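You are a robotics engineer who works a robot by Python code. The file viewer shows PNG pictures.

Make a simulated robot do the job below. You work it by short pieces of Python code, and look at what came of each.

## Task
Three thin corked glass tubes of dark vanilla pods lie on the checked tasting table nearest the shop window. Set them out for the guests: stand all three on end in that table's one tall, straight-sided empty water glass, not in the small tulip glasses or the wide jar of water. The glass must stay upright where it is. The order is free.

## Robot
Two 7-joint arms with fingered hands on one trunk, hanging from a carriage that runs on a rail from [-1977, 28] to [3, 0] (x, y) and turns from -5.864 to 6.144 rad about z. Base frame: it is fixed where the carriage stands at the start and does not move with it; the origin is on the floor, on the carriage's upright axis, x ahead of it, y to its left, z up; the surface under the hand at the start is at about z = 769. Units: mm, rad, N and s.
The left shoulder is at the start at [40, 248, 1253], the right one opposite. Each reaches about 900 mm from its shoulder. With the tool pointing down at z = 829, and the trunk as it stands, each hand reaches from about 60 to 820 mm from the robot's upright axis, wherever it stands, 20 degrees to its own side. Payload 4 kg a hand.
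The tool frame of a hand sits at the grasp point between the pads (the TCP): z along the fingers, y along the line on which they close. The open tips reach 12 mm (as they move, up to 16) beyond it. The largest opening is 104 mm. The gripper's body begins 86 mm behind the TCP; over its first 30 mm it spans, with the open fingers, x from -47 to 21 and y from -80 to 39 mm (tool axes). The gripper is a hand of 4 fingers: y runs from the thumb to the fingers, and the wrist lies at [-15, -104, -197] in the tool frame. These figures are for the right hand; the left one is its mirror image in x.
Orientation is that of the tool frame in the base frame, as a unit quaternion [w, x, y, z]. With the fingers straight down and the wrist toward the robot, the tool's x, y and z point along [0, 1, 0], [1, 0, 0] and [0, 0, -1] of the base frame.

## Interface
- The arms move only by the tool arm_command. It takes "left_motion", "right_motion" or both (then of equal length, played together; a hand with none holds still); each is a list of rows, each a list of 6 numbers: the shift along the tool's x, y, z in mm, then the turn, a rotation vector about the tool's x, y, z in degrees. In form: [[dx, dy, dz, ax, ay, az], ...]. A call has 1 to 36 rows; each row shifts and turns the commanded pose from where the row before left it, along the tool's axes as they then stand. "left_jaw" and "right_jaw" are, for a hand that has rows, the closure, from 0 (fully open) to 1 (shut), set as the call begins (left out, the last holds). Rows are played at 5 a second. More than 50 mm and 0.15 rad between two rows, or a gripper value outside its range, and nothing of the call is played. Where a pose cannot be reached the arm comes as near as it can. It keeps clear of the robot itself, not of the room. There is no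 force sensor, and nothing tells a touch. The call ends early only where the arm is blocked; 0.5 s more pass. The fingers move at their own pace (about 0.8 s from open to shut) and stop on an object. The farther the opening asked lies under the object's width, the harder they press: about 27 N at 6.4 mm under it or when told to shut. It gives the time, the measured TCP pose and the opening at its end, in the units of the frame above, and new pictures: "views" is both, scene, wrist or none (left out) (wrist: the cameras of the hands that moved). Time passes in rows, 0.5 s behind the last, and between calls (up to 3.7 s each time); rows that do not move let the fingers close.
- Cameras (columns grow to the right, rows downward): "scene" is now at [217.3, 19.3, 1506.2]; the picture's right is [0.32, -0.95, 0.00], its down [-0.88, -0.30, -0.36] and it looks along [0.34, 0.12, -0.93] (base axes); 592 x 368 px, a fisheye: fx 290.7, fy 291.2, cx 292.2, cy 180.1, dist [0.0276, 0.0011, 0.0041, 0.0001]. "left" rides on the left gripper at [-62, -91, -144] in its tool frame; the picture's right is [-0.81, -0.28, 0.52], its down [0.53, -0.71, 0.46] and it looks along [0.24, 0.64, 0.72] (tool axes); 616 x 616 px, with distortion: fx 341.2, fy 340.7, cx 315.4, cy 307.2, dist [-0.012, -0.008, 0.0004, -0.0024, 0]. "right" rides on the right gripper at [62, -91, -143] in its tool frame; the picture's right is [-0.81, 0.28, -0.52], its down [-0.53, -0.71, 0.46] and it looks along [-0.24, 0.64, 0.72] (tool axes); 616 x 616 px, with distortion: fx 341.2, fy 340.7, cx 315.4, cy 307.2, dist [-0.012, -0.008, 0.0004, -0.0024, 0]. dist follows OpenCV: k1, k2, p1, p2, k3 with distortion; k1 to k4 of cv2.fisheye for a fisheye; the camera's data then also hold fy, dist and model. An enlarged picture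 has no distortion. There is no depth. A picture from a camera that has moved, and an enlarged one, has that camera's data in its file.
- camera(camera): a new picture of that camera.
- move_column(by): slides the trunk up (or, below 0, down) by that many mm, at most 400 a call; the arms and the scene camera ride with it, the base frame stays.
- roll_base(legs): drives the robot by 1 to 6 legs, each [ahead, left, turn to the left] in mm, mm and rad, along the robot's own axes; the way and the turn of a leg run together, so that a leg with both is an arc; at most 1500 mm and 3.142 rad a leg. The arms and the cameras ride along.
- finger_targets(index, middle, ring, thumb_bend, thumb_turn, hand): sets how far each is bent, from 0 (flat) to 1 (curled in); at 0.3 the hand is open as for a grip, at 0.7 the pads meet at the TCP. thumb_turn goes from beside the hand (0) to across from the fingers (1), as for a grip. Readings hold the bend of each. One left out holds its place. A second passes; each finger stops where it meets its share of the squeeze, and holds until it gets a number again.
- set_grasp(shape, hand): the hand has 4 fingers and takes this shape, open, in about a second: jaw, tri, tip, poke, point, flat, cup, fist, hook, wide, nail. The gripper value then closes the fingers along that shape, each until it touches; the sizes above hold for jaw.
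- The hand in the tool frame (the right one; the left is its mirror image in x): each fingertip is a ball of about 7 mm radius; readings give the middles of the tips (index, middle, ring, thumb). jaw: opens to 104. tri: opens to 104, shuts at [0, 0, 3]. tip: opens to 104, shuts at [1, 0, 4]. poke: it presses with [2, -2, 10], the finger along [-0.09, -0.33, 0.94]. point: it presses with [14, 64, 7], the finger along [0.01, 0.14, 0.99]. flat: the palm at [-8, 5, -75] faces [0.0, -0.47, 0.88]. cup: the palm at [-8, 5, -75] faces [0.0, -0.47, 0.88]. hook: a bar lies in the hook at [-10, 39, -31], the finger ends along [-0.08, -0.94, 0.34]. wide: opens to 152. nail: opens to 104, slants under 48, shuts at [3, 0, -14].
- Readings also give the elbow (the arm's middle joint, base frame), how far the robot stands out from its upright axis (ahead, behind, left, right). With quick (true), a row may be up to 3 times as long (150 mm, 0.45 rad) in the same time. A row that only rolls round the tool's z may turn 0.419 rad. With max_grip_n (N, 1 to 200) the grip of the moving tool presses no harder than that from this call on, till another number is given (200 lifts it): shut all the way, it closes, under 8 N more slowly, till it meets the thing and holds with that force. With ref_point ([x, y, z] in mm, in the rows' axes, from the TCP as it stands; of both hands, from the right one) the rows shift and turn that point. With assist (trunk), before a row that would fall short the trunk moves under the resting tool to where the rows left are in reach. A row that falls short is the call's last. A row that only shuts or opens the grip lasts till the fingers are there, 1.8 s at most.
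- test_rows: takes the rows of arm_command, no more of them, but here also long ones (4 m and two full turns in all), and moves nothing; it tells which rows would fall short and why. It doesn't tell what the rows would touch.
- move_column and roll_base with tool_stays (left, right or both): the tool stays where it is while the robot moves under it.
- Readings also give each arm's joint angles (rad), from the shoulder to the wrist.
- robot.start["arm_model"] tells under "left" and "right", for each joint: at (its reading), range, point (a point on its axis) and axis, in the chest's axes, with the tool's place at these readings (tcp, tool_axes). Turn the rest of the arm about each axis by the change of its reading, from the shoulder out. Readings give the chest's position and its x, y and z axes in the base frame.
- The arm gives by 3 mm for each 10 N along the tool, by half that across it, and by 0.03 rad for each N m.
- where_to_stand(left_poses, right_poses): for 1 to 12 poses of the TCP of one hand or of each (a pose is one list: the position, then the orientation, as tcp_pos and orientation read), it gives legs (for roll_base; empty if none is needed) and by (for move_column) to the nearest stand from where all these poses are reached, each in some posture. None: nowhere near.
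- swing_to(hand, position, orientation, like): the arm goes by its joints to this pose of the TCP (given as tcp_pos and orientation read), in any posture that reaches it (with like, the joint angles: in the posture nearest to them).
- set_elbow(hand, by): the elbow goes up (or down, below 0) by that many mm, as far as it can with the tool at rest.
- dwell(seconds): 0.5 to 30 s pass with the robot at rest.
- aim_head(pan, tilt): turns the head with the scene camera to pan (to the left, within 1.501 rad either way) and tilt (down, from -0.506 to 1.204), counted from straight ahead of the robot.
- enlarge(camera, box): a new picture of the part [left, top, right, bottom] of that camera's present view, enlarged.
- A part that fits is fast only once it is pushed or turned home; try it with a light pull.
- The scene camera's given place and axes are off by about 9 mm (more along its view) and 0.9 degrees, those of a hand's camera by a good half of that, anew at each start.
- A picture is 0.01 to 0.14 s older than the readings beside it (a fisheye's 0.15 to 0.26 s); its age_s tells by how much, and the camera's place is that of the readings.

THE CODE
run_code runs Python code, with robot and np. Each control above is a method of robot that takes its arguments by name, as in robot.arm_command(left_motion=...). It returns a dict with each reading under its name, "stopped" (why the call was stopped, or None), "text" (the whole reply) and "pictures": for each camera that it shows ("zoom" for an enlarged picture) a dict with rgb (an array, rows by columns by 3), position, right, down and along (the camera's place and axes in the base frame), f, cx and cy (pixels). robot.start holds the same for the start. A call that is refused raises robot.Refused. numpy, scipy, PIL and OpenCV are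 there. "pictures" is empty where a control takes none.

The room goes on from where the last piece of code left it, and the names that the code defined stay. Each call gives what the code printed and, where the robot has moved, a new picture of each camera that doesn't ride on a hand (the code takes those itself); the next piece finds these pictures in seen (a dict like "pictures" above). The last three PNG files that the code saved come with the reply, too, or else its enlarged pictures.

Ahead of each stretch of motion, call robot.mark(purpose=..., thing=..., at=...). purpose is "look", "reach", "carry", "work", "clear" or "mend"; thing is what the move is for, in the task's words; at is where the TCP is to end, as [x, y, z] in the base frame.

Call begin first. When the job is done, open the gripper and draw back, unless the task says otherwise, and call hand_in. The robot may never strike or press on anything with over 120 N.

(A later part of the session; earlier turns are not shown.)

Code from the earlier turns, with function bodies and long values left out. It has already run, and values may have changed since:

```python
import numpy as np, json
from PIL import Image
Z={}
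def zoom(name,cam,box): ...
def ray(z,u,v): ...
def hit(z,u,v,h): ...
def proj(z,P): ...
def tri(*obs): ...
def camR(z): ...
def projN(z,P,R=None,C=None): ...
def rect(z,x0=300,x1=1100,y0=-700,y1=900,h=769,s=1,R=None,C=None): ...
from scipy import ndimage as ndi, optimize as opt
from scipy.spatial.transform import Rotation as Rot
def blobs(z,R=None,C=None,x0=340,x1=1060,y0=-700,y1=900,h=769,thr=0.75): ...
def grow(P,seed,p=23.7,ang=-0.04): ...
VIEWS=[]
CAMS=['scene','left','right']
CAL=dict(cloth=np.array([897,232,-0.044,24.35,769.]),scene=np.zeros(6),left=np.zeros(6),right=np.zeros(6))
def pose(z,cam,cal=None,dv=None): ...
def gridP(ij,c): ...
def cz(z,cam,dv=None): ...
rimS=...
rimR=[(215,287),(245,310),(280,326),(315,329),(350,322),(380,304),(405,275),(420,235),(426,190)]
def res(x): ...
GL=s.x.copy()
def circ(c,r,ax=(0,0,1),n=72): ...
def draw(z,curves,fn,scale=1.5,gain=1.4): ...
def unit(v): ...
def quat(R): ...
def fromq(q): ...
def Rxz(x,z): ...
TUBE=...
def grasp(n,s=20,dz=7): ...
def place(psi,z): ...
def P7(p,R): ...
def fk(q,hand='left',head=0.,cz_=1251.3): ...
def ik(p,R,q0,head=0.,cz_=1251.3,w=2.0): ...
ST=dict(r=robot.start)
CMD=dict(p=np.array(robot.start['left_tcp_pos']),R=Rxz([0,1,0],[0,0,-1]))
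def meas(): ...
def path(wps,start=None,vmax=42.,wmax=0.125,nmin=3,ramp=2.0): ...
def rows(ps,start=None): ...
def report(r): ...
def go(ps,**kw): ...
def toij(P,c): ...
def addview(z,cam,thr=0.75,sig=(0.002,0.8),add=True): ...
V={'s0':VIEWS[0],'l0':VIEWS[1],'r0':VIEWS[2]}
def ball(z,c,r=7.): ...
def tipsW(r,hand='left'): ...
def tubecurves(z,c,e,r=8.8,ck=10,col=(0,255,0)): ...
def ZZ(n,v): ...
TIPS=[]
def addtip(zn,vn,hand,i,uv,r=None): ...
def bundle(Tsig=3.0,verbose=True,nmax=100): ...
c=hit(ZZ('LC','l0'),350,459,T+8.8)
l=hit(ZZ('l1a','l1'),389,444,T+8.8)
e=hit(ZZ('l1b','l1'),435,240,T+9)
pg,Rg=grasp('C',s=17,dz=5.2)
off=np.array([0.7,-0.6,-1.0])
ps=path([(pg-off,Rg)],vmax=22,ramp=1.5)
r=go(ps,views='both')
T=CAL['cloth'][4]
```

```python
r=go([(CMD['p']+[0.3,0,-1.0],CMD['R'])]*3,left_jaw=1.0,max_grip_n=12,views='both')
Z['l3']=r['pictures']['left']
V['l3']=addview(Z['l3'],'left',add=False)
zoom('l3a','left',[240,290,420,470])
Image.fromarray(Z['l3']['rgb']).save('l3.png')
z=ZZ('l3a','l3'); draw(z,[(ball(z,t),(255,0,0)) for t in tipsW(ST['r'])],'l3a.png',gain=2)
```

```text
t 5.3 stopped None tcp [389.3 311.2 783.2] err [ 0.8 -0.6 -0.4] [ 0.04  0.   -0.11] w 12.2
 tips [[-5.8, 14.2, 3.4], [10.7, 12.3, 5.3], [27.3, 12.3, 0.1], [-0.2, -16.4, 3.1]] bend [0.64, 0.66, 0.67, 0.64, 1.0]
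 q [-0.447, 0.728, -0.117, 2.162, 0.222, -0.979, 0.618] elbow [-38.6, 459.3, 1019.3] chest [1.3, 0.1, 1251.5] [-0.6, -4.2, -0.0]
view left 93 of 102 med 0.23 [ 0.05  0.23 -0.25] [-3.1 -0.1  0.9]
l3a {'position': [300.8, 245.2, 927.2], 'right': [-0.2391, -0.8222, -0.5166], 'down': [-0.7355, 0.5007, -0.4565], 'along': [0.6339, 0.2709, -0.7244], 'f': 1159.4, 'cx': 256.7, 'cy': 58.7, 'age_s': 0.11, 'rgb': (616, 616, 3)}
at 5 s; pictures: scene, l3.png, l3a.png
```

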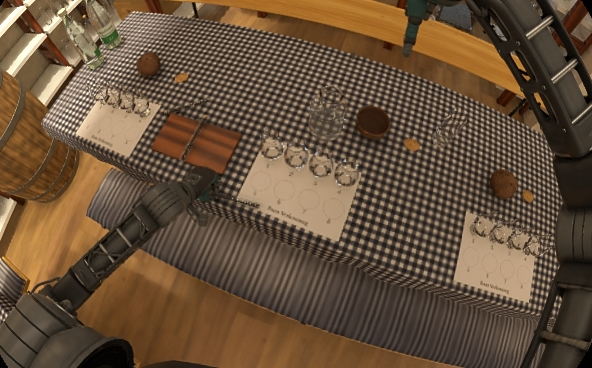

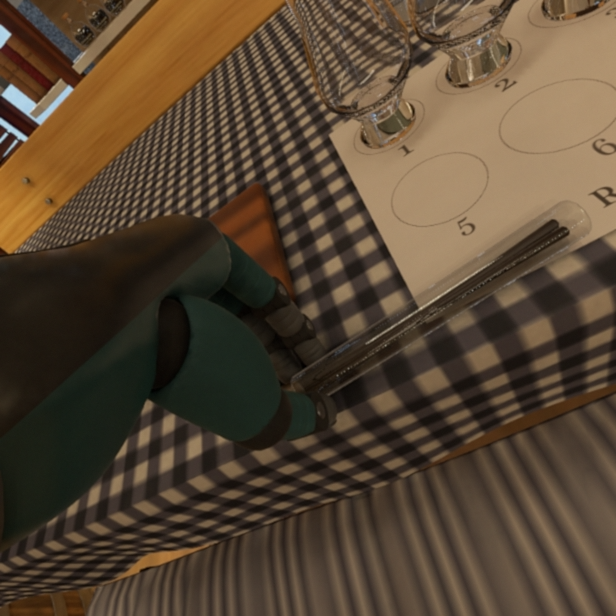

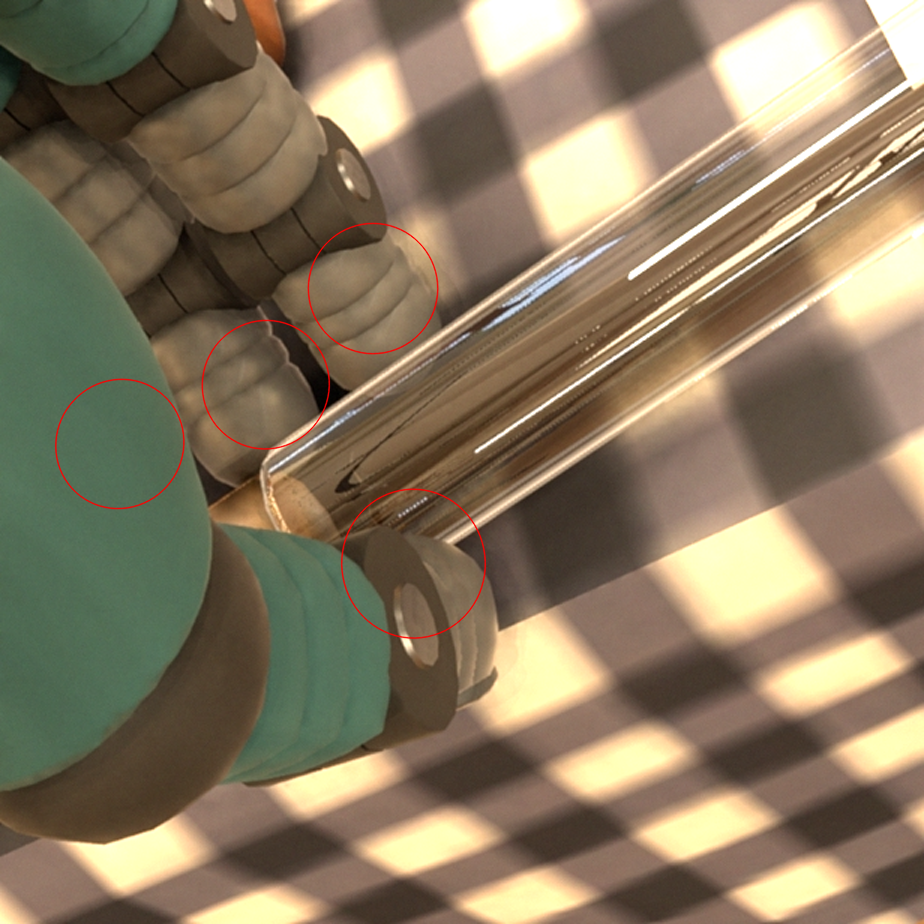

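```python
def Rz(a): return Rot.from_euler('z',a).as_matrix()
def sim(ps,q,head,czz=1251.3):
    out=[]
    for p,R in ps:
        for _ in range(2): q,e=ik(p,R,q,head,czz,w=3)
        out.append((q,e))
    return out
qn=np.array(ST['r']['left_joint angles'])
for head in(-0.65,-0.8,-0.95):
    print('head',head)
    H=Rz(-head); ph,Rh=place(0.0,1090)
    ps=path([(CMD['p']+[0,0,50],CMD['R']),(H@ph,H@Rh)])
    o=sim(ps,qn,0); q=o[-1][0]; print(' hi',len(ps),q.round(2),round(max(e for _,e in o),1))
    for psi in(-0.5,-0.25,0,0.25,0.5):
        o=sim(path([place(psi,1080),place(psi,920)],start=(ph,Rh)),q,head); ql=o[-1][0]; print('   lo',psi,ql.round(2),round(max(e for _,e in o),1),fk(ql,'left',head)[2][3].round())
    for n in'BA':
        pg_,Rg_=grasp(n); o=sim(path([(pg_+[0,0,200],Rg_),(pg_,Rg_)],start=(ph,Rh)),q,head); ql=o[-1][0]; print('   ',n,len(o),ql.round(2),round(max(e for _,e in o),1),fk(ql,'left',head)[2][3].round())
zoom('jar','scene',[295,75,365,150]); zoom('jarR','right',[45,335,165,455]);
```

```text
head -0.65
 hi 19 [ 0.85  0.54 -0.87  1.42 -0.45 -0.63 -0.24] 0.0
   lo -0.5 [ 0.66  0.43 -0.64  0.93 -0.32  0.36 -0.59] 0.0 [ 417.  144. 1027.]
   lo -0.25 [ 0.52  0.2  -0.27  1.04 -0.75  0.13 -0.52] 0.0 [362. 107. 988.]
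   lo 0 [ 0.7   0.36 -0.86  1.02 -1.21 -0.48  0.43] 0.0 [ 409.  115. 1025.]
   lo 0.25 [ 0.8   0.24 -0.99  0.87 -1.02 -0.79  0.35] 0.0 [ 408.   68. 1041.]
   lo 0.5 [ 0.94  0.   -1.03  0.46 -0.99 -0.97  0.42] 0.0 [ 383.  -12. 1073.]
    B 26 [ 0.02  1.66 -1.24  1.07  0.08  1.09  0.69] 0.0 [ 387.  427. 1250.]
    A 30 [ 0.75  1.84 -2.    1.45  0.1  -0.25  2.51] 0.0 [ 335.  459. 1287.]
head -0.8
 hi 18 [ 0.71  0.75 -0.74  1.59 -0.43 -0.7  -0.21] 0.0
   lo -0.5 [ 0.43  0.57 -0.41  1.14 -0.4   0.3  -0.51] 0.0 [ 425.  158. 1010.]
   lo -0.25 [ 0.35  0.33 -0.16  1.23 -0.87  0.07 -0.33] 0.0 [372. 120. 972.]
   lo 0 [ 0.54  0.55 -0.74  1.22 -1.09 -0.55  0.33] 0.0 [ 432.  130. 1017.]
   lo 0.25 [ 0.66  0.46 -0.87  1.11 -0.96 -0.86  0.26] 0.0 [ 433.   85. 1025.]
   lo 0.5 [ 0.77  0.29 -0.89  0.87 -0.94 -1.08  0.26] 0.0 [ 420.   23. 1037.]
    B 26 [ 0.97  1.75 -2.32  1.05  0.2   1.13  0.58] 0.0 [ 410.  399. 1254.]
    A 30 [ 0.97  1.96 -2.35  1.42 -0.35 -0.22  3.  ] 7.5 [ 361.  428. 1291.]
head -0.95
 hi 18 [ 0.5   0.97 -0.58  1.74 -0.43 -0.77 -0.13] 0.0
   lo -0.5 [ 0.17  0.62 -0.09  1.3  -0.61  0.29 -0.35] 0.0 [420. 158. 994.]
   lo -0.25 [ 0.16  0.42  0.02  1.39 -1.1   0.03 -0.05] 0.0 [378. 127. 964.]
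   lo 0 [ 0.36  0.74 -0.62  1.39 -1.02 -0.64  0.34] 0.0 [ 458.  140. 1025.]
   lo 0.25 [ 0.49  0.64 -0.73  1.3  -0.91 -0.93  0.24] 0.0 [ 457.   95. 1023.]
   lo 0.5 [ 0.61  0.5  -0.76  1.11 -0.89 -1.16  0.21] 0.0 [ 446.   38. 1023.]
    B 26 [-1.04  1.6  -1.03  0.98  0.97  1.39  0.24] 25.2 [ 487.  305. 1230.]
    A 30 [ 1.29  2.21 -2.57  1.35 -0.28 -0.14  2.76] 14.1 [ 339.  416. 1276.]
jar {'position': [217.3, 19.3, 1506.4], 'right': [0.3183, -0.948, 0.0], 'down': [-0.8836, -0.2967, -0.3624], 'along': [0.3435, 0.1153, -0.932], 'f': 2113.3, 'cx': 4.1, 'cy': 810.8, 'age_s': 0.188, 'rgb': (592, 592, 3)}
jarR {'position': [565.9, 23.6, 1353.0], 'right': [0.2768, -0.81, 0.5169], 'down': [-0.7129, -0.5338, -0.4548], 'along': [0.6444, -0.2426, -0.7252], 'f': 1715.1, 'cx': 1371.3, 'cy': -138.0, 'age_s': 0.106, 'rgb': (616, 616, 3)}
at 5 s; pictures: 035_zoom.png, 036_zoom.png
```

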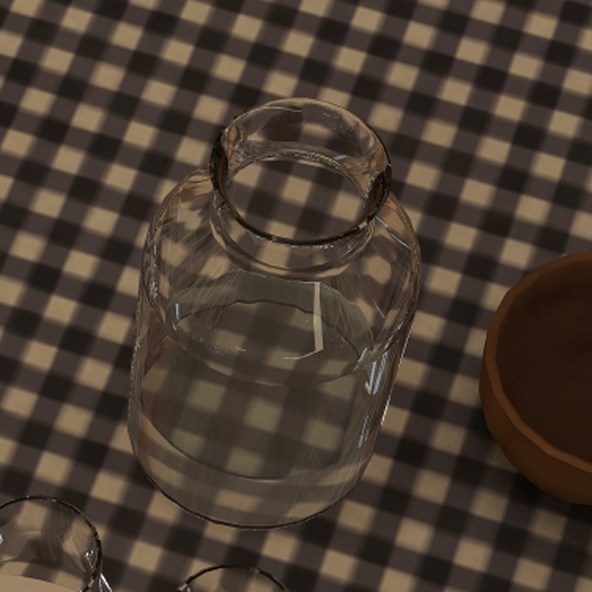

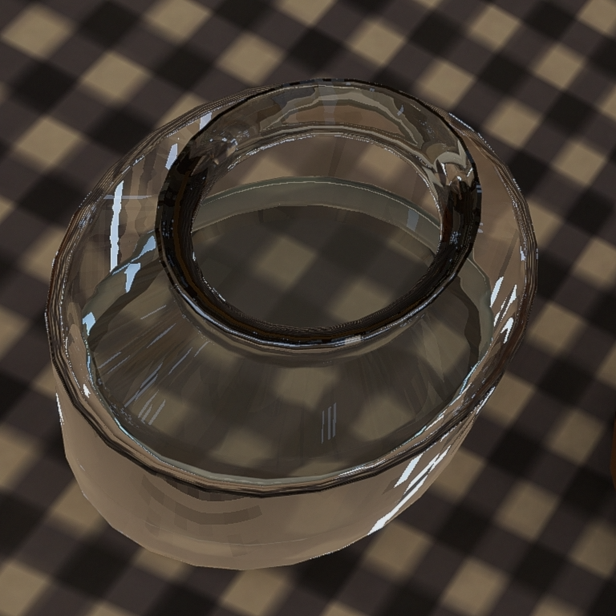

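```python
print('jar top',tri((ZZ('jar','s0'),300,170),(ZZ('jarR','r0'),318,210)))
zoom('tu','scene',[250,120,375,200]); zoom('tuR','right',[0,480,135,615]); zoom('tuL','scene',[85,70,175,130]);
```

```text
jar top (array([692.8,  79.6, 930. ]), [0.5, 0.5])
tu {'position': [217.3, 19.3, 1506.4], 'right': [0.3183, -0.948, 0.0], 'down': [-0.8836, -0.2967, -0.3624], 'along': [0.3435, 0.1153, -0.932], 'f': 1333.0, 'cx': 197.0, 'cy': 392.0, 'age_s': 0.188, 'rgb': (592, 592, 3)}
tuR {'position': [565.9, 23.6, 1353.0], 'right': [0.2768, -0.81, 0.5169], 'down': [-0.7129, -0.5338, -0.4548], 'along': [0.6444, -0.2426, -0.7252], 'f': 1423.1, 'cx': 1369.3, 'cy': -726.0, 'age_s': 0.106, 'rgb': (616, 616, 3)}
tuL {'position': [217.3, 19.3, 1506.4], 'right': [0.3183, -0.948, 0.0], 'down': [-0.8836, -0.2967, -0.3624], 'along': [0.3435, 0.1153, -0.932], 'f': 1269.2, 'cx': 1135.6, 'cy': 713.2, 'age_s': 0.188, 'rgb': (592, 592, 3)}
at 5 s; pictures: 037_zoom.png, 038_zoom.png, 039_zoom.png
```

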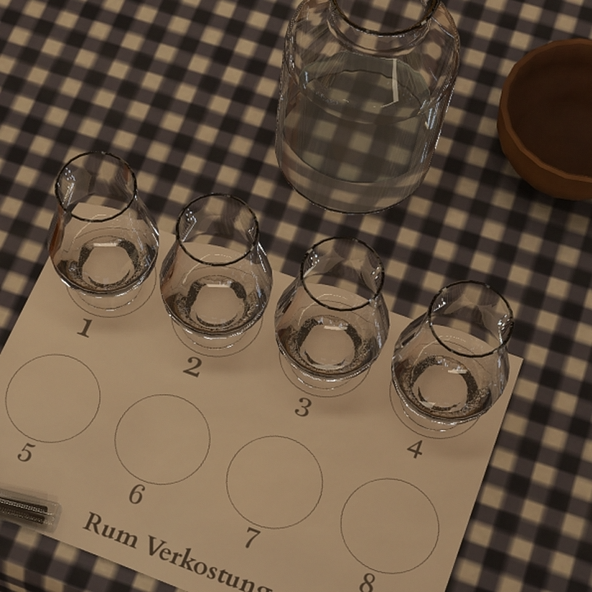

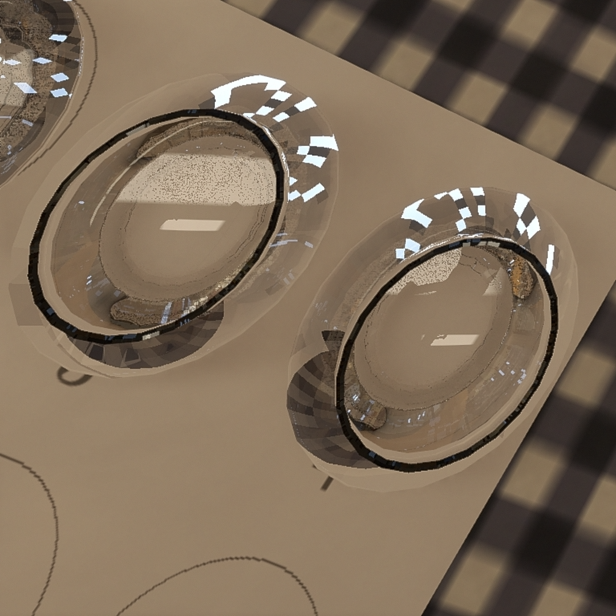

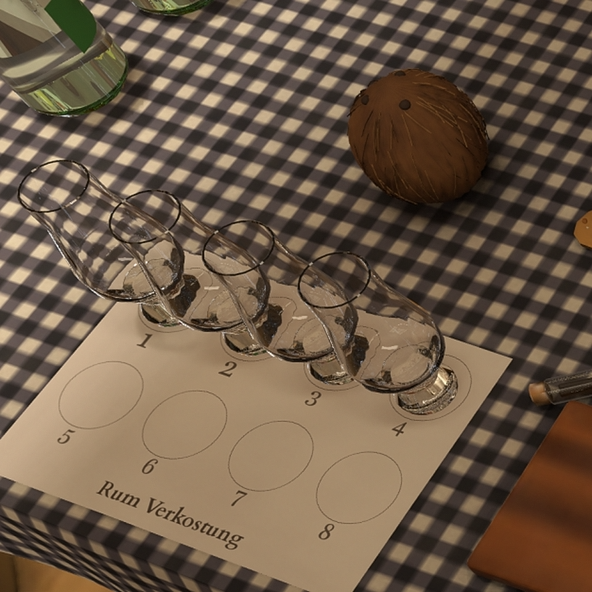

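```python
t4=tri((ZZ('tu','s0'),470,318),(ZZ('tuR','r0'),447,355)); print(t4); HT=t4[0][2]
TUL=[hit(ZZ('tu','s0'),u,v,HT) for u,v in((96,186),(217,228),(342,273),(470,318))]+[hit(ZZ('tuL','s0'),u,v,HT) for u,v in((334,280),(238,247),(145,216),(53,185))]
print(np.round(TUL,1),hit(ZZ('tuL','s0'),428,392,T+5))
OBS=[('tulip%d'%i,p[0],p[1],34,T,T+75) for i,p in enumerate(TUL)]+[('tulip%d'%i,p[0],p[1],26,T,HT) for i,p in enumerate(TUL)]
OBS+=[('jar',693,80,52,T,900),('jar',693,80,32,T,932),('bowl',740,-55,53,T,T+55),('coco',725,760,55,T,T+95),('coco2',675,-520,55,T,T+95),('tulR',510,-438,34,T,HT),('glass',GL[0],GL[1],29,T,905)]
def sd(P,o):
    dr=np.hypot(P[:,0]-o[1],P[:,1]-o[2])-o[3]; dz=P[:,2]-o[5]
    return np.where((dr<0)&(dz<0),np.maximum(dr,dz),np.hypot(np.maximum(dr,0),np.maximum(dz,0)))
# hand spheres in the left tool frame: x,y,z,r
HS=np.array([[-6,16,4,8],[11,16,4,8],[28,16,0,8],[0,-18,3,8],[-6,32,-20,10],[28,32,-22,10],[-6,40,-45,12],[28,40,-45,12],[0,-35,-20,11],[0,-50,-45,16],[0,-45,-75,22],
 [0,15,-80,22],[25,15,-80,22],[12,-15,-100,36],[12,-45,-120,38],[15,-75,-160,42],[15,-104,-197,48],[-62,-95,-150,28],[-35,-90,-160,18]],float)
def clear(ps,tube=True,qs=None,head=0,skip=()):
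    best={}
    for k,(p,R) in enumerate(ps):
        S=HS
        if tube: S=np.r_[S,[[x,0,4,9] for x in np.linspace(-135,10,12)]]
        P=p+S[:,:3]@R.T; rad=S[:,3]
        if qs is not None:
            j=fk(qs[k],'left',head)[2]; P=np.r_[P,np.linspace(j[3],j[5],8)]; rad=np.r_[rad,[50]*8]
        for o in OBS:
            if o[0] in skip: continue
            d=sd(P,o)-rad; i=int(np.argmin(d))
            if o[0] not in best or d[i]<best[o[0]][0]: best[o[0]]=(round(float(d[i])),k,i)
    return sorted(best.items(),key=lambda kv:kv[1][0])[:5]
def slerp(Ra,Rb,f): return Rot.from_rotvec(f*Rot.from_matrix(Rb@Ra.T).as_rotvec()).as_matrix()@Ra
HEAD=-0.72; H=Rz(-HEAD); ph,Rh=place(0.0,1085); p0,R0=CMD['p'],CMD['R']
ps=path([(p0+[2,0,45],R0),(np.array([470,325,1000.]),slerp(R0,H@Rh,0.45)),(H@ph,H@Rh)],vmax=40,wmax=0.115)
print(len(ps),clear(ps)); print(np.round([p+R@[-143,0,4] for p,R in ps]))
print(robot.test_rows(left_motion=rows(ps))['text'])
print(clear([(Rz(a)@H@ph,Rz(a)@H@Rh) for a in np.linspace(0,HEAD,30)]))
```

```text
(array([542.7, -17.2, 882.1]), [0.0, 0.0])
[[553.5 195.5 882.1]
 [550.3 124.9 882.1]
 [546.2  53.6 882.1]
 [542.7 -17.2 882.1]
 [569.8 670.1 882.1]
 [572.7 741.6 882.1]
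 [575.  811.9 882.1]
 [577.5 883.4 882.1]] [566.50325794 665.71623997 773.51319241]
20 [('tulip0', (50, 12, 19)), ('tulip1', (105, 11, 19)), ('tulip2', (150, 2, 19)), ('jar', (155, 15, 19)), ('tulip3', (200, 2, 19))]
[[395. 169. 790.]
 [396. 169. 819.]
 [399. 170. 853.]
 [404. 174. 877.]
 [409. 179. 890.]
 [415. 186. 897.]
 [422. 194. 901.]
 [431. 203. 904.]
 [442. 212. 906.]
 [454. 222. 906.]
 [472. 232. 908.]
 [495. 243. 912.]
 [526. 254. 917.]
 [564. 265. 922.]
 [605. 275. 928.]
 [647. 284. 933.]
 [689. 292. 937.]
 [733. 299. 940.]
 [766. 304. 942.]
 [777. 306. 942.]]
every row is in reach
left fingertips at the last pose, as now bent (base frame): [[786.0, 297.0, 1078.0], [785.0, 296.0, 1095.0], [780.0, 298.0, 1112.0], [765.0, 318.0, 1084.0]]
[('glass', (36, 29, 19)), ('jar', (63, 12, 17)), ('tulip0', (120, 3, 17)), ('bowl', (124, 18, 19)), ('tulip1', (129, 9, 17))]
at 5 s; pictures: scene
```

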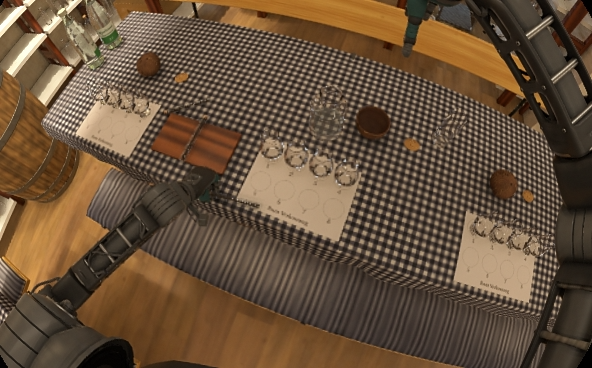

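```python
robot.mark(purpose='carry',thing='first vanilla tube to the tall water glass',at=[float(GL[0]),float(GL[1]),920.])
p0,R0=CMD['p'].copy(),CMD['R'].copy()
r=go([(p0+[0.5,0,8],R0),(p0+[1,0,24],R0),(p0+[2,0,45],R0)],views='wrist')
Z['l4']=r['pictures']['left']
Image.fromarray(np.hstack([Z['l3']['rgb'],Z['l4']['rgb']])).save('l4.png')
```

```text
t 6.5 stopped None tcp [392.  310.9 827.6] err [ 1.5 -0.9 -1. ] [ 0.04  0.   -0.11] w 9.8
 tips [[-5.4, 13.5, 4.0], [11.0, 12.8, 4.1], [26.7, 5.2, 0.4], [0.3, -14.8, 2.2]] bend [0.65, 0.65, 0.7, 0.65, 1.0]
 q [-0.438, 0.771, -0.059, 2.262, 0.293, -1.082, 0.62] elbow [-33.0, 473.3, 1028.4] chest [1.2, 0.0, 1251.4] [-0.5, -4.2, -0.0]
at 6 s; pictures: scene, l4.png
```

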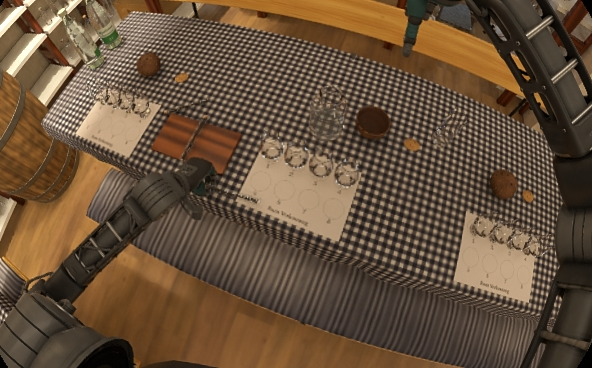

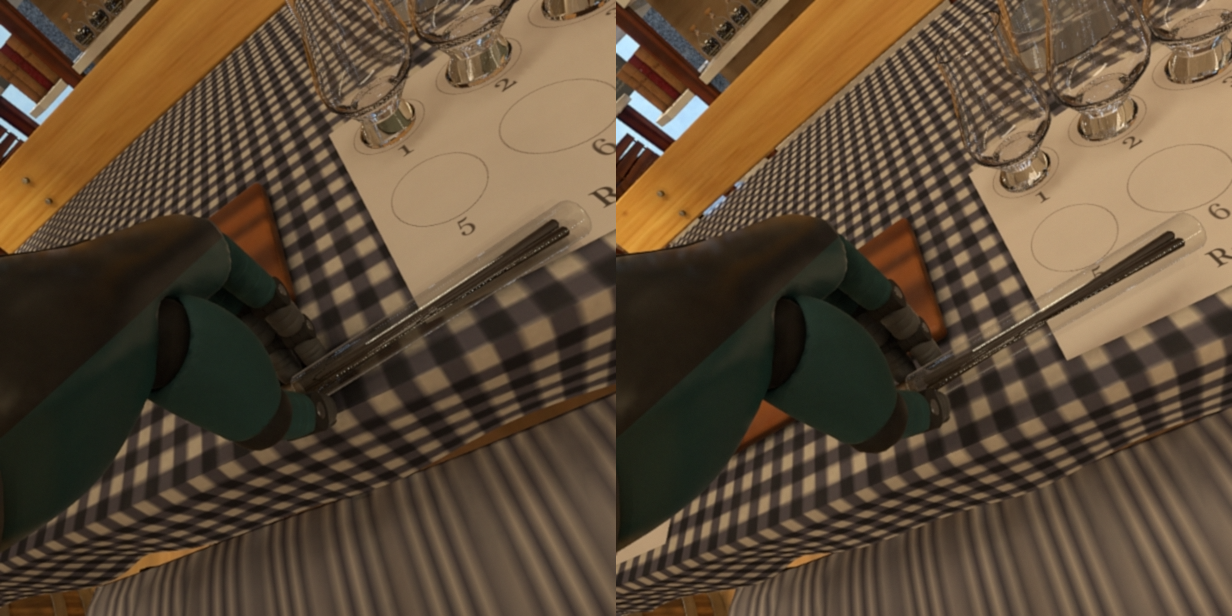

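```python
ps=path([(np.array([465,325,1005.]),slerp(R0,H@Rh,0.45)),(H@ph+[0,0,5],H@Rh)],vmax=40,wmax=0.115)
print(len(ps),clear(ps))
r=go(ps,views='both')
Z['l5']=r['pictures']['left']; Z['s5']=r['pictures']['scene']; R5=r
Image.fromarray(Z['l5']['rgb']).save('l5.png')
```

```text
18 [('tulip0', (55, 10, 19)), ('tulip1', (107, 9, 19)), ('tulip2', (153, 0, 19)), ('jar', (155, 13, 19)), ('tulip3', (202, 0, 19))]
t 10.5 stopped None tcp [ 771.9  299.6 1090.5] err [-1.6 -3.8  0.5] [ 0.08  0.03 -0.25] w 9.7
 tips [[-6.2, 11.8, 4.2], [11.0, 12.8, 4.1], [26.7, 5.2, 0.4], [0.3, -14.8, 2.2]] bend [0.66, 0.66, 0.7, 0.65, 1.0]
 q [0.754, 0.613, -0.766, 1.508, -0.443, -0.654, -0.276] elbow [245.5, 415.7, 1066.8] chest [0.8, -0.3, 1253.4] [-0.6, -4.2, -0.0]
at 11 s; pictures: scene, l5.png
```

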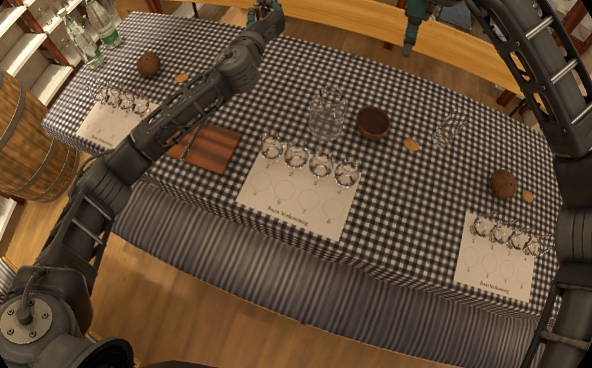

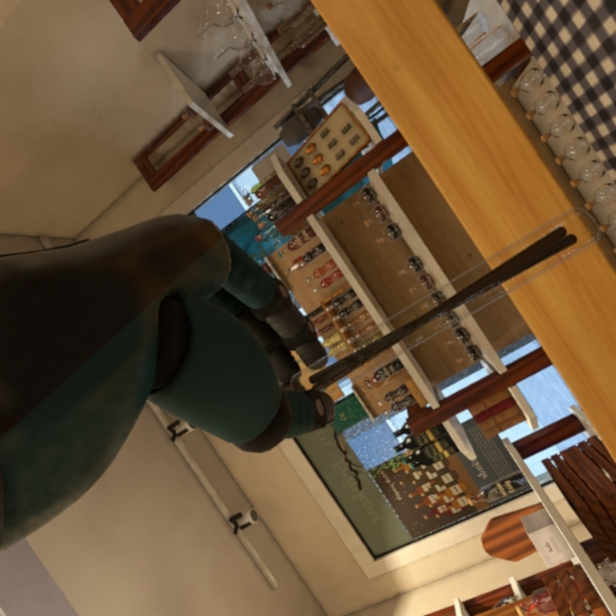

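```python
print(R5['text'][-420:])
r=robot.roll_base(legs=[[0,0,-0.63]])
print(r['text'])
ST['r']=r
Z['s6']=r['pictures']['scene']
for c,n in(('left','l6'),('right','r6')):
    Z[n]=robot.camera(camera=c)['pictures'][c]; Image.fromarray(Z[n]['rgb']).save(n+'.png')
```

```text
41, 0.309, -1.241, 1.325, -2.131, 1.557, -2.215]
right_elbow: [353.7, -317.6, 1285.4]
left joints allow a turn about the tool's z of: [2.618, -2.094]
trunk travel left (down, up): [-375.0, 388.0]
robot x, y, heading: [-0.6, -4.2, -0.0]
stands out: [796.0, 94.0, 501.0, 398.0]
chest position: [0.8, -0.3, 1253.4]
chest axes: [[1.0, 0.0, -0.0001], [0.0, 1.0, -0.0001], [0.0001, 0.0001, 1.0]]
head pan, tilt: [0.325, 1.201]
time_s: 12.8
left_tcp_pos: [795.7, -232.3, 1090.7]
left_orientation: [-0.023, 0.706, 0.021, 0.707]
left_width: 9.7
left_shape: jaw
left_bend: [0.66, 0.66, 0.7, 0.65, 1.0]
left_fingertips: [[-6.2, 11.8, 4.2], [11.0, 12.8, 4.1], [26.7, 5.2, 0.4], [0.3, -14.8, 2.2]]
left_joint angles: [0.754, 0.611, -0.766, 1.506, -0.445, -0.656, -0.274]
left_elbow: [449.5, 178.2, 1067.6]
right_tcp_pos: [498.6, -432.0, 1210.7]
right_orientation: [0.0, 0.897, 0.442, 0.001]
right_width: 103.6
right_shape: jaw
right_bend: [0.3, 0.3, 0.3, 0.3, 0.97]
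right_fingertips: [[5.4, 58.5, 3.0], [-11.0, 59.3, 4.1], [-27.3, 58.1, 0.0], [-0.1, -59.3, 2.9]]
right_joint angles: [1.641, 0.309, -1.239, 1.325, -2.131, 1.557, -2.215]
right_elbow: [88.0, -468.8, 1287.7]
trunk travel left (down, up): [-376.0, 387.0]
robot x, y, heading: [0.5, -0.9, -0.652]
stands out: [797.0, 94.0, 500.0, 398.0]
chest position: [1.0, -0.0, 1253.4]
chest axes: [[0.7925, -0.6099, 0.0], [0.6099, 0.7925, 0.0001], [-0.0001, -0.0001, 1.0]]
head pan, tilt: [0.325, 1.201]
at 13 s; pictures: scene, l6.png, r6.png
```

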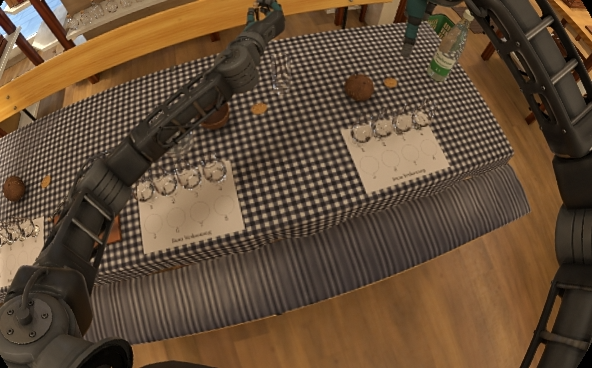

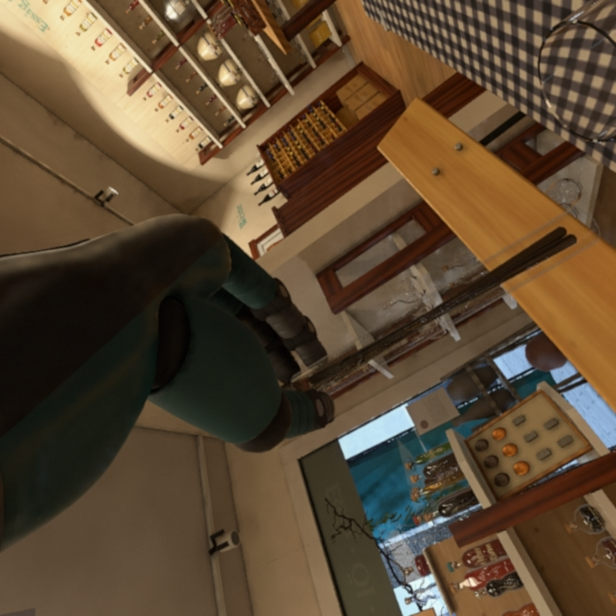

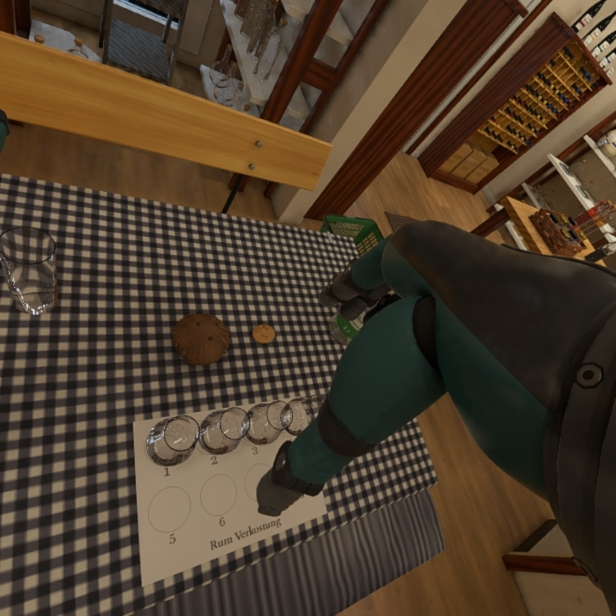

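```python
R6=ST['r']
V['s6']=addview(Z['s6'],'scene'); V['r6']=addview(Z['r6'],'right')
try: V['l6']=addview(Z['l6'],'left',add=False)
except Exception as ex: print('l6',ex)
zoom('s6g','scene',[250,30,320,100]); zoom('r6g','right',[0,215,105,320]); zoom('l6g','left',[456,0,616,160]);
```

```text
view scene 521 of 521 med 0.23 [-0.07 -0.03 -0.03] [-1.9 -0.2  0.3]
view right 283 of 287 med 0.29 [ 0.27  0.06 -0.09] [0.9 0.5 0.8]
view left 28 of 28 med 0.1 [ 0.06 -0.23 -0.01] [-1.6 -0.9 -1.6]
s6g {'position': [184.1, -117.2, 1507.1], 'right': [-0.3259, -0.9454, -0.0001], 'down': [-0.8811, 0.3038, -0.3624], 'along': [0.3426, -0.118, -0.932], 'f': 2083.4, 'cx': 353.0, 'cy': 1178.2, 'age_s': 0.169, 'rgb': (592, 592, 3)}
r6g {'position': [462.5, -327.6, 1353.8], 'right': [-0.2755, -0.8107, 0.5164], 'down': [-0.89, 0.0122, -0.4558], 'along': [0.3632, -0.5852, -0.7249], 'f': 1935.4, 'cx': 1810.8, 'cy': 537.5, 'age_s': 0.087, 'rgb': (616, 616, 3)}
l6g {'position': [646.6, -150.3, 1028.4], 'right': [0.4995, 0.3073, -0.81], 'down': [0.4108, 0.7391, 0.5338], 'along': [0.7627, -0.5994, 0.243], 'f': 1190.5, 'cx': -495.6, 'cy': 1133.8, 'age_s': 0.091, 'rgb': (616, 616, 3)}
at 13 s; pictures: 050_zoom.png, 051_zoom.png, 052_zoom.png
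```

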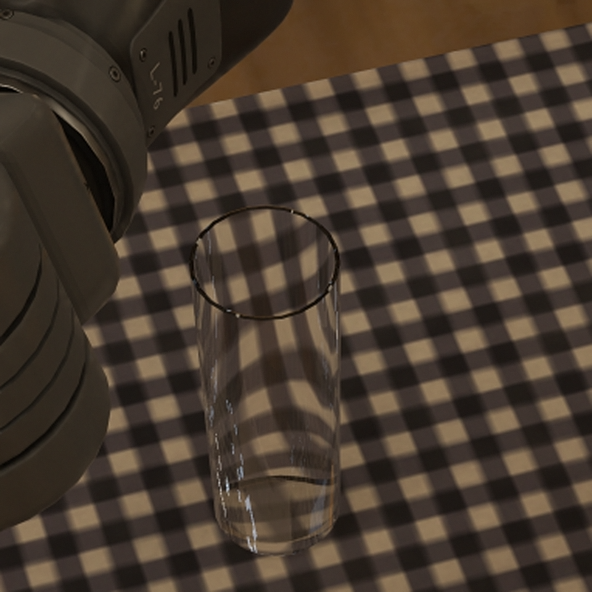

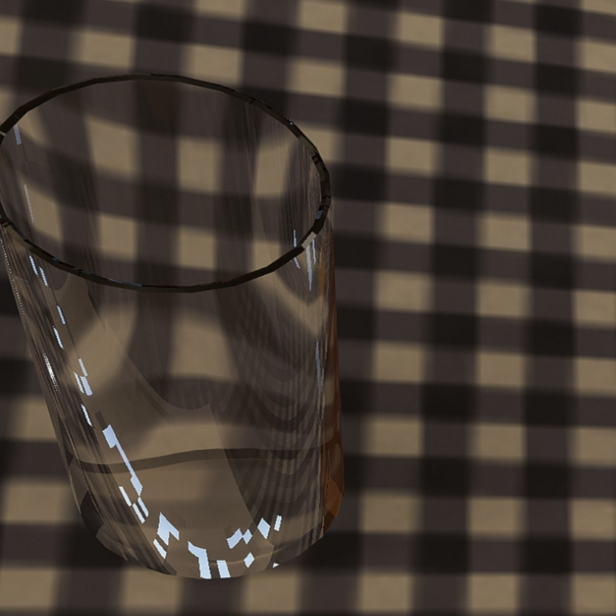

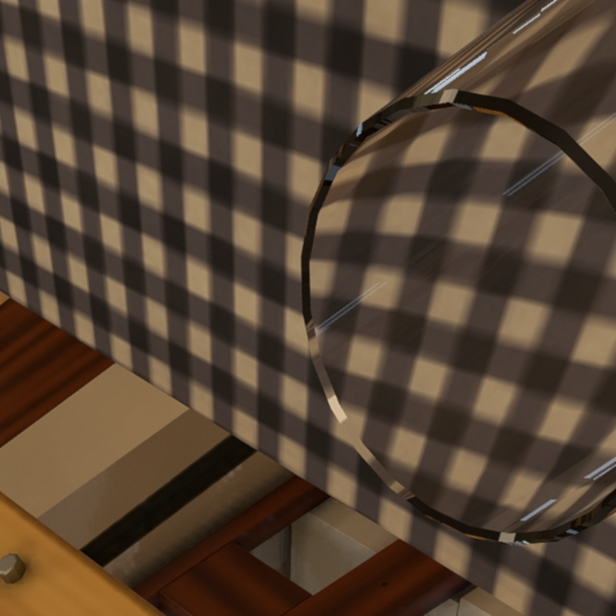

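```python
zoom('l6e','left',[496,180,616,300]); zoom('l6a','left',[260,300,400,440]); zoom('s6t','scene',[235,0,305,70]);
```

```text
l6e {'position': [646.6, -150.3, 1028.4], 'right': [0.4995, 0.3073, -0.81], 'down': [0.4108, 0.7391, 0.5338], 'along': [0.7627, -0.5994, 0.243], 'f': 1659.1, 'cx': -885.4, 'cy': 643.3, 'age_s': 0.091, 'rgb': (616, 616, 3)}
l6a {'position': [646.6, -150.3, 1028.4], 'right': [0.4995, 0.3073, -0.81], 'down': [0.4108, 0.7391, 0.5338], 'along': [0.7627, -0.5994, 0.243], 'f': 1493.6, 'cx': 242.9, 'cy': 31.6, 'age_s': 0.091, 'rgb': (616, 616, 3)}
s6t {'position': [184.1, -117.2, 1507.1], 'right': [-0.3259, -0.9454, -0.0001], 'down': [-0.8811, 0.3038, -0.3624], 'along': [0.3426, -0.118, -0.932], 'f': 1874.2, 'cx': 461.2, 'cy': 1333.7, 'age_s': 0.169, 'rgb': (592, 592, 3)}
at 13 s; pictures: 053_zoom.png, 054_zoom.png, 055_zoom.png
```

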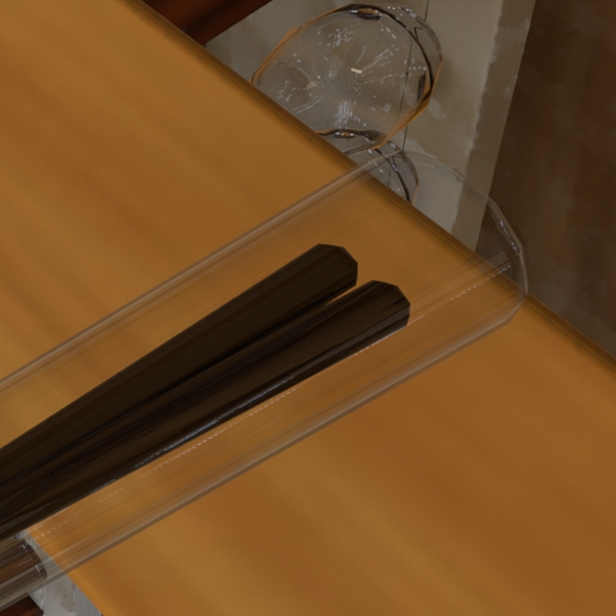

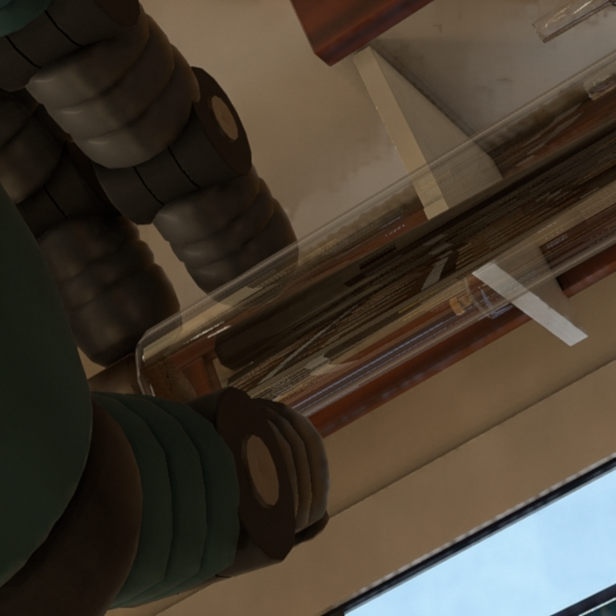

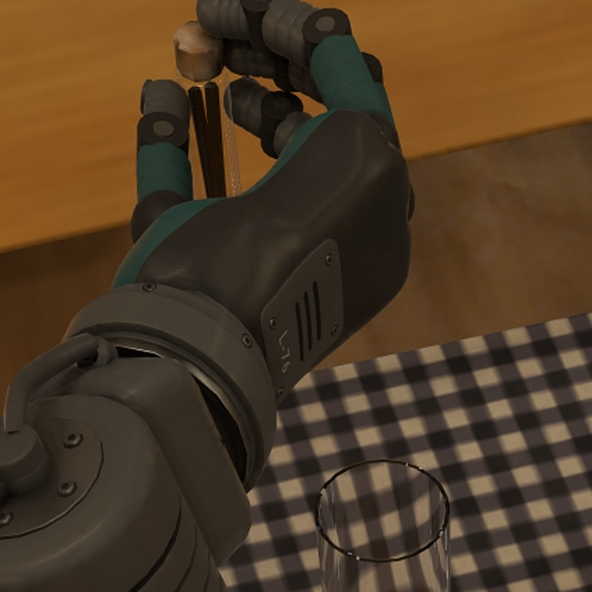

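```python
V['l6']=addview(Z['l6'],'left'); V['l6']['r']=R6; V['l0']['r']=robot.start
# nominal mount of the left camera
Ms=[]
for z,r in((Z['left0'],robot.start),(Z['l1'],V['l1']['r']),(Z['l2'],V['l2']['r']),(Z['l5'],R5),(Z['l6'],R6)):
    Rt=fromq(r['left_orientation']); Ms.append((Rt.T@camR(z),Rt.T@(z['position']-np.array(r['left_tcp_pos']))))
print(np.round([m[1] for m in Ms],1))
MR=Rot.from_matrix([m[0] for m in Ms]).mean().as_matrix(); MT=0.5*np.mean([m[1] for m in Ms],0)+0.5*np.array([-62,-91,-143.6]); print(MR.T.round(3),MT)
def inhand(z):
    o=dict(z); o.update(position=MT,right=MR[:,0],down=MR[:,1],along=MR[:,2]); return o
# wrist tip observations in the tool frame, free of pose noise
for t in TIPS:
    if t['n']=='l1a': t['z']=inhand(Z['l1a']); t['P']=np.array(V['l1']['r']['left_fingertips'][t['i']],float); t['R']=np.eye(3); t['fix']=True
TIPS.append(dict(z=inhand(Z['l6a']),v=V['l6'],i=0,uv=np.array([239.,248]),P=np.array(R6['left_fingertips'][0],float),R=np.eye(3),n='l6a',fix=True))
TIPS.append(dict(z=inhand(Z['l6a']),v=V['l6'],i=1,uv=np.array([120.,312]),P=np.array(R6['left_fingertips'][1],float),R=np.eye(3),n='l6a',fix=True))
addtip('s6t','s6','left',0,(245,99),R6); addtip('s6t','s6','left',2,(217,15),R6); addtip('s6t','s6','left',3,(165,101),R6)
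RIM=[('G2','s0',rimS),('RG','r0',rimR),
 ('s6g','s6',[(192,262),(198,240),(222,216),(262,207),(293,211),(322,230),(338,260),(332,288),(305,309),(270,318),(238,315),(207,297)]),
 ('r6g','r6',[(10,124),(50,94),(100,79),(150,76),(200,83),(255,102),(295,130),(320,165),(326,200),(315,235),(280,265),(230,284),(170,290),(110,285),(50,261),(10,225)]),
 ('l6g','l6',[(308,290),(311,230),(332,168),(365,130),(420,101),(450,97),(500,106),(560,143),(605,197),(313,340),(338,410),(400,490),(455,524),(508,538),(560,532)])]
CAL['gl']=GL.copy()
def bundle(Tsig=3.0,verbose=True,nmax=80):
    rng=np.random.default_rng(0)
    sub=[rng.permutation(len(v['uv']))[:nmax] for v in VIEWS]
    vi={id(v):i for i,v in enumerate(VIEWS)}
    def un(x): return dict(cloth=x[:5],scene=x[5:11],left=x[11:17],right=x[17:23],ext=x[23:25],gl=x[25:29]),x[29:].reshape(-1,6)
    def tipres(cal,dv):
        o=[]
        for t in TIPS:
            R,C=pose(t['z'],t['v']['cam'],cal,None if t.get('fix') else dv[vi[id(t['v'])]])
            P=t['P']+t['R']@np.array([0,cal['ext'][1]*(1 if t['i']==3 else -1),cal['ext'][0]])
            uv,d=projN(t['z'],P,R,C); o.append((uv-t['uv'])*d/t['z']['f'])
        return np.array(o)
    def rimres(cal,dv):
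        o=[];g=cal['gl']
        for zn,vn,pts in RIM:
            z=Z[zn];R,C=pose(z,V[vn]['cam'],cal,dv[vi[id(V[vn])]]); p=np.array(pts,float)
            d=np.c_[(p[:,0]-z['cx'])/z['f'],(p[:,1]-z['cy'])/z['f'],np.ones(len(p))]@R.T
            P=C+d*((g[2]-C[2])/d[:,2])[:,None]; o.append(np.linalg.norm(P[:,:2]-g[:2],axis=1)-g[3])
        return o
    tw=np.array([0.7 if t.get('fix') else 1.5 for t in TIPS])[:,None]
    def res(x):
        cal,dv=un(x); r=[]
        for v,d,s in zip(VIEWS,dv,sub):
            R,C=pose(v['z'],v['cam'],cal,d)
            e=(projN(v['z'],gridP(v['ij'][s],cal['cloth']),R,C)[0]-v['uv'][s]).ravel()/0.4
            r.append(np.sign(e)*np.sqrt(2*(np.sqrt(1+e*e)-1)))
            r.append(d[:3]/0.002); r.append(d[3:]/1.2)
        r.append(cal['scene'][:3]/0.010);r.append(cal['scene'][3:]/np.array([5,5,8]))
        for c in('left','right'): r.append(cal[c][:3]/0.006);r.append(cal[c][3:]/np.array([3,3,4.5]))
        r.append([(cal['cloth'][4]-769)/Tsig]); r.append((tipres(cal,dv)/tw).ravel()); r.append(cal['ext']/1.5); r.append(np.concatenate(rimres(cal,dv))/0.8)
        return np.concatenate(r)
    x0=np.concatenate([CAL[k] for k in['cloth']+CAMS+['ext','gl']]+[v.get('dv',np.zeros(6)) for v in VIEWS])
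    s=opt.least_squares(res,x0,x_scale='jac'); cal,dv=un(s.x); CAL.update(cal)
    sd_=np.sqrt(np.diag(np.linalg.inv(s.jac.T@s.jac)))
    for v,d in zip(VIEWS,dv): v['dv']=d
    if verbose:
        print('cost',s.cost,'cloth',np.round(cal['cloth'],3),'+-',np.round(sd_[:5],2),'ext',np.round(cal['ext'],1),'glass',cal['gl'].round(1),sd_[25:29].round(1))
        for i,c in enumerate(CAMS): print(c,np.round(np.degrees(cal[c][:3]),2),np.round(cal[c][3:],1),'+-',np.round(np.degrees(sd_[5+6*i:8+6*i]),2),np.round(sd_[8+6*i:11+6*i],1))
        for n,v in V.items():
            if id(v) in vi: print('  ',n,len(v['uv']),np.round(np.degrees(v['dv'][:3]),2),np.round(v['dv'][3:],1))
        print('tips',[(t['n'],e) for t,e in zip(TIPS,np.round(tipres(cal,dv),1).tolist())]); print('rim',[round(float(np.sqrt(np.mean(e**2))),2) for e in rimres(cal,dv)])
bundle(); T=CAL['cloth'][4]; GL=CAL['gl'].copy()
```

```text
view left 28 of 28 med 0.1 [ 0.06 -0.23 -0.01] [-1.6 -0.9 -1.6]
[[ -63.8  -90.3 -142.6]
 [ -60.5  -91.4 -142.9]
 [ -62.8  -91.2 -141.6]
 [ -62.5  -91.  -143.1]
 [ -62.3  -90.9 -143.8]]
[[-0.81  -0.275  0.518]
 [ 0.533 -0.713  0.455]
 [ 0.244  0.645  0.724]] [ -62.19518396  -90.98545567 -143.19889965]
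cost 279.53089524322604 cloth [ 8.99185e+02  2.37938e+02 -4.10000e-02  2.44120e+01  7.69755e+02] +- [1.21 0.6  0.   0.04 1.13] ext [-0.6  0.2] glass [ 784.7 -282.3  908.9   28. ] [1.1 0.7 1.  0.1]
scene [ 0.55 -0.13 -0.4 ] [-2.1 -4.6 -8.8] +- [0.1  0.09 0.1 ] [1.1 1.2 1.1]
left [0.03 0.53 0.09] [ 0.9 -3.   2.5] +- [0.07 0.07 0.07] [0.5 0.5 0.9]
right [ 0.4  -0.09  0.14] [ 2.8 -2.4 -4.5] +- [0.1  0.09 0.09] [1.  1.  1.1]
   s0 1185 [ 0.06 -0.01  0.05] [ 0.6 -0.  -0.7]
   l0 523 [-0.02  0.01  0.1 ] [ 1.   2.7 -0.8]
   r0 538 [-0.09 -0.06  0.06] [ 0.5 -0.6  0.9]
   l1 165 [-0.03 -0.03 -0.04] [0.  0.7 1. ]
   r1 538 [-0.09 -0.06  0.06] [ 0.5 -0.6  0.9]
   l2 95 [-0.03 -0.02 -0.01] [-2.1  0.5  1.5]
   s2 1185 [ 0.06 -0.01  0.05] [ 0.6 -0.  -0.7]
   s6 521 [-0.05  0.02 -0.03] [-0.3  0.4  1. ]
   r6 283 [ 0.11 -0.05 -0.04] [ 0.1  0.6 -0.2]
   l6 28 [ 0.01 -0.17  0.08] [ 0.3 -0.3  0.5]
tips [('s1r', [0.4, -0.2]), ('s1r', [1.0, 0.2]), ('s1r', [1.0, -0.4]), ('r1a', [0.3, 0.4]), ('r1a', [0.0, -0.1]), ('l1a', [0.4, -0.3]), ('l1a', [-0.3, -0.5]), ('s1t', [0.3, 1.1]), ('s1t', [0.2, 0.6]), ('s1t', [-1.1, 1.4]), ('s2a', [-2.4, -2.1]), ('s2a', [-3.3, -1.8]), ('l6a', [0.3, 0.1]), ('l6a', [1.0, -0.2]), ('s6t', [-2.0, -0.3]), ('s6t', [-1.4, -1.6]), ('s6t', [-0.0, 0.6])]
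rim [0.53, 0.45, 0.66, 0.42, 0.33]
at 13 s; pictures: none, as the robot has not moved
```

```python
def linedist(z,u,v,c,a):
    d=ray(z,u,v); n=unit(np.cross(d,a)); return abs((c-z['position'])@n)
# radius from the tube as it lay
E=[(ZZ('l2a','l2'),np.array([(275,395),(600,197),(900,10),(355,553),(620,397),(920,225)])/1.5),(ZZ('l1b','l1'),[(0,386),(200,275),(378,181),(0,553),(150,479),(360,368),(483,301)])]
def res(x):
    c=np.array([x[0],328,T+x[2]]); a=unit([x[1]-x[0],-160,0]); return [linedist(z,u,v,c,a)-x[2] for z,p in E for u,v in p]
s=opt.least_squares(res,[388,395,9]); print(s.x,s.fun.round(2)); RT=s.x[2]
def fitheld(edges,end,r,extra=(),L=160.5,x0=None):
    # edges: list of (tool-frame camera, points); end: (camera,u,v) of the bottom's centre
    tp=np.array(r['left_fingertips']); g0=0.5*(tp[0]+tp[3]) 
    def res(x):
        e=x[:3]; a=unit([1,x[3],x[4]]); o=[(linedist(z,u,v,e,a)-RT)/0.15 for z,p in edges for u,v in p]
        z,u,v=end; d=ray(z,u,v); o+=list(np.cross(e-z['position'],d)/0.8)
        g=e+a*(0-e[0])/a[0]; o+=[(g[1]-g0[1])/1.0,(g[2]-g0[2])/2.0]
        for z,u,v,s_,sg in extra: o+=list(np.cross(e+a*s_-z['position'],ray(z,u,v))/sg)
        return o
    s=opt.least_squares(res,[-143,0,4,0,0],loss='soft_l1'); e=s.x[:3]; a=unit([1,s.x[3],s.x[4]])
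    print('bottom',e.round(1),'top',(e+a*L).round(1),'res',s.fun.round(1),'sd',np.sqrt(np.diag(np.linalg.inv(s.jac.T@s.jac))).round(3)); return e,a
def ZT(n): return cz(inhand(Z[n]),'left')
def intool(z,p,R):
    o=dict(z); o.update(position=R.T@(z['position']-p),right=R.T@z['right'],down=R.T@z['down'],along=R.T@z['along']); return o
def handpose(vn):
    # true hand pose, from the hand camera's fit to the cloth
    v=V[vn]; R,C=pose(v['z'],'left',CAL,v['dv']); Rm,Cm=pose(inhand(v['z']),'left',CAL); Rt=R@Rm.T; return C-Rt@Cm,Rt
hp,hR=handpose('l6'); print(hp.round(1),R6['left_tcp_pos'],np.degrees(Rot.from_matrix(hR@fromq(R6['left_orientation']).T).as_rotvec()).round(2))
ed=[(ZT('l6e'),[(0,381),(200,262),(385,151),(60,575),(300,443),(510,322)]),(ZT('l6a'),[(150,332),(300,238),(450,143),(600,48)])]
e1,a1=fitheld(ed,(ZT('l6e'),456,233),R6,extra=[(intool(ZZ('s6t','s6'),hp,hR),198,38,160.5,1.5)])
for n in('l6e','l6a'):
    z=ZT(n); draw(z,tubecurves(z,e1+a1*160.5,e1,RT),n+'.png',gain=1.8)
z=intool(ZZ('s6t','s6'),hp,hR); draw(z,tubecurves(z,e1+a1*160.5,e1,RT),'s6t.png',gain=1.8)
```

```text
[389.32432129 396.41085902   9.01876159] [ 0.27 -0.09 -0.05  0.03  0.    0.35 -0.05  0.13 -0.2  -0.25  0.18  0.
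 -0.29]
[ 795.4 -232.5 1091.4] [795.7, -232.3, 1090.7] [-0.11 -0.07  0.04]
bottom [-143.7   -2.1    6.1] top [16.8 -1.6  3.9] res [-0.2 -0.4 -0.1 -0.6  1.  -0.2 -3.5 -0.5  3.   6.3  0.2  0.1  0.  -0.2
  0.5 -0.8 -0.4 -0.4] sd [0.995 0.73  1.236 0.007 0.011]
at 13 s; pictures: l6e.png, l6a.png, s6t.png
```

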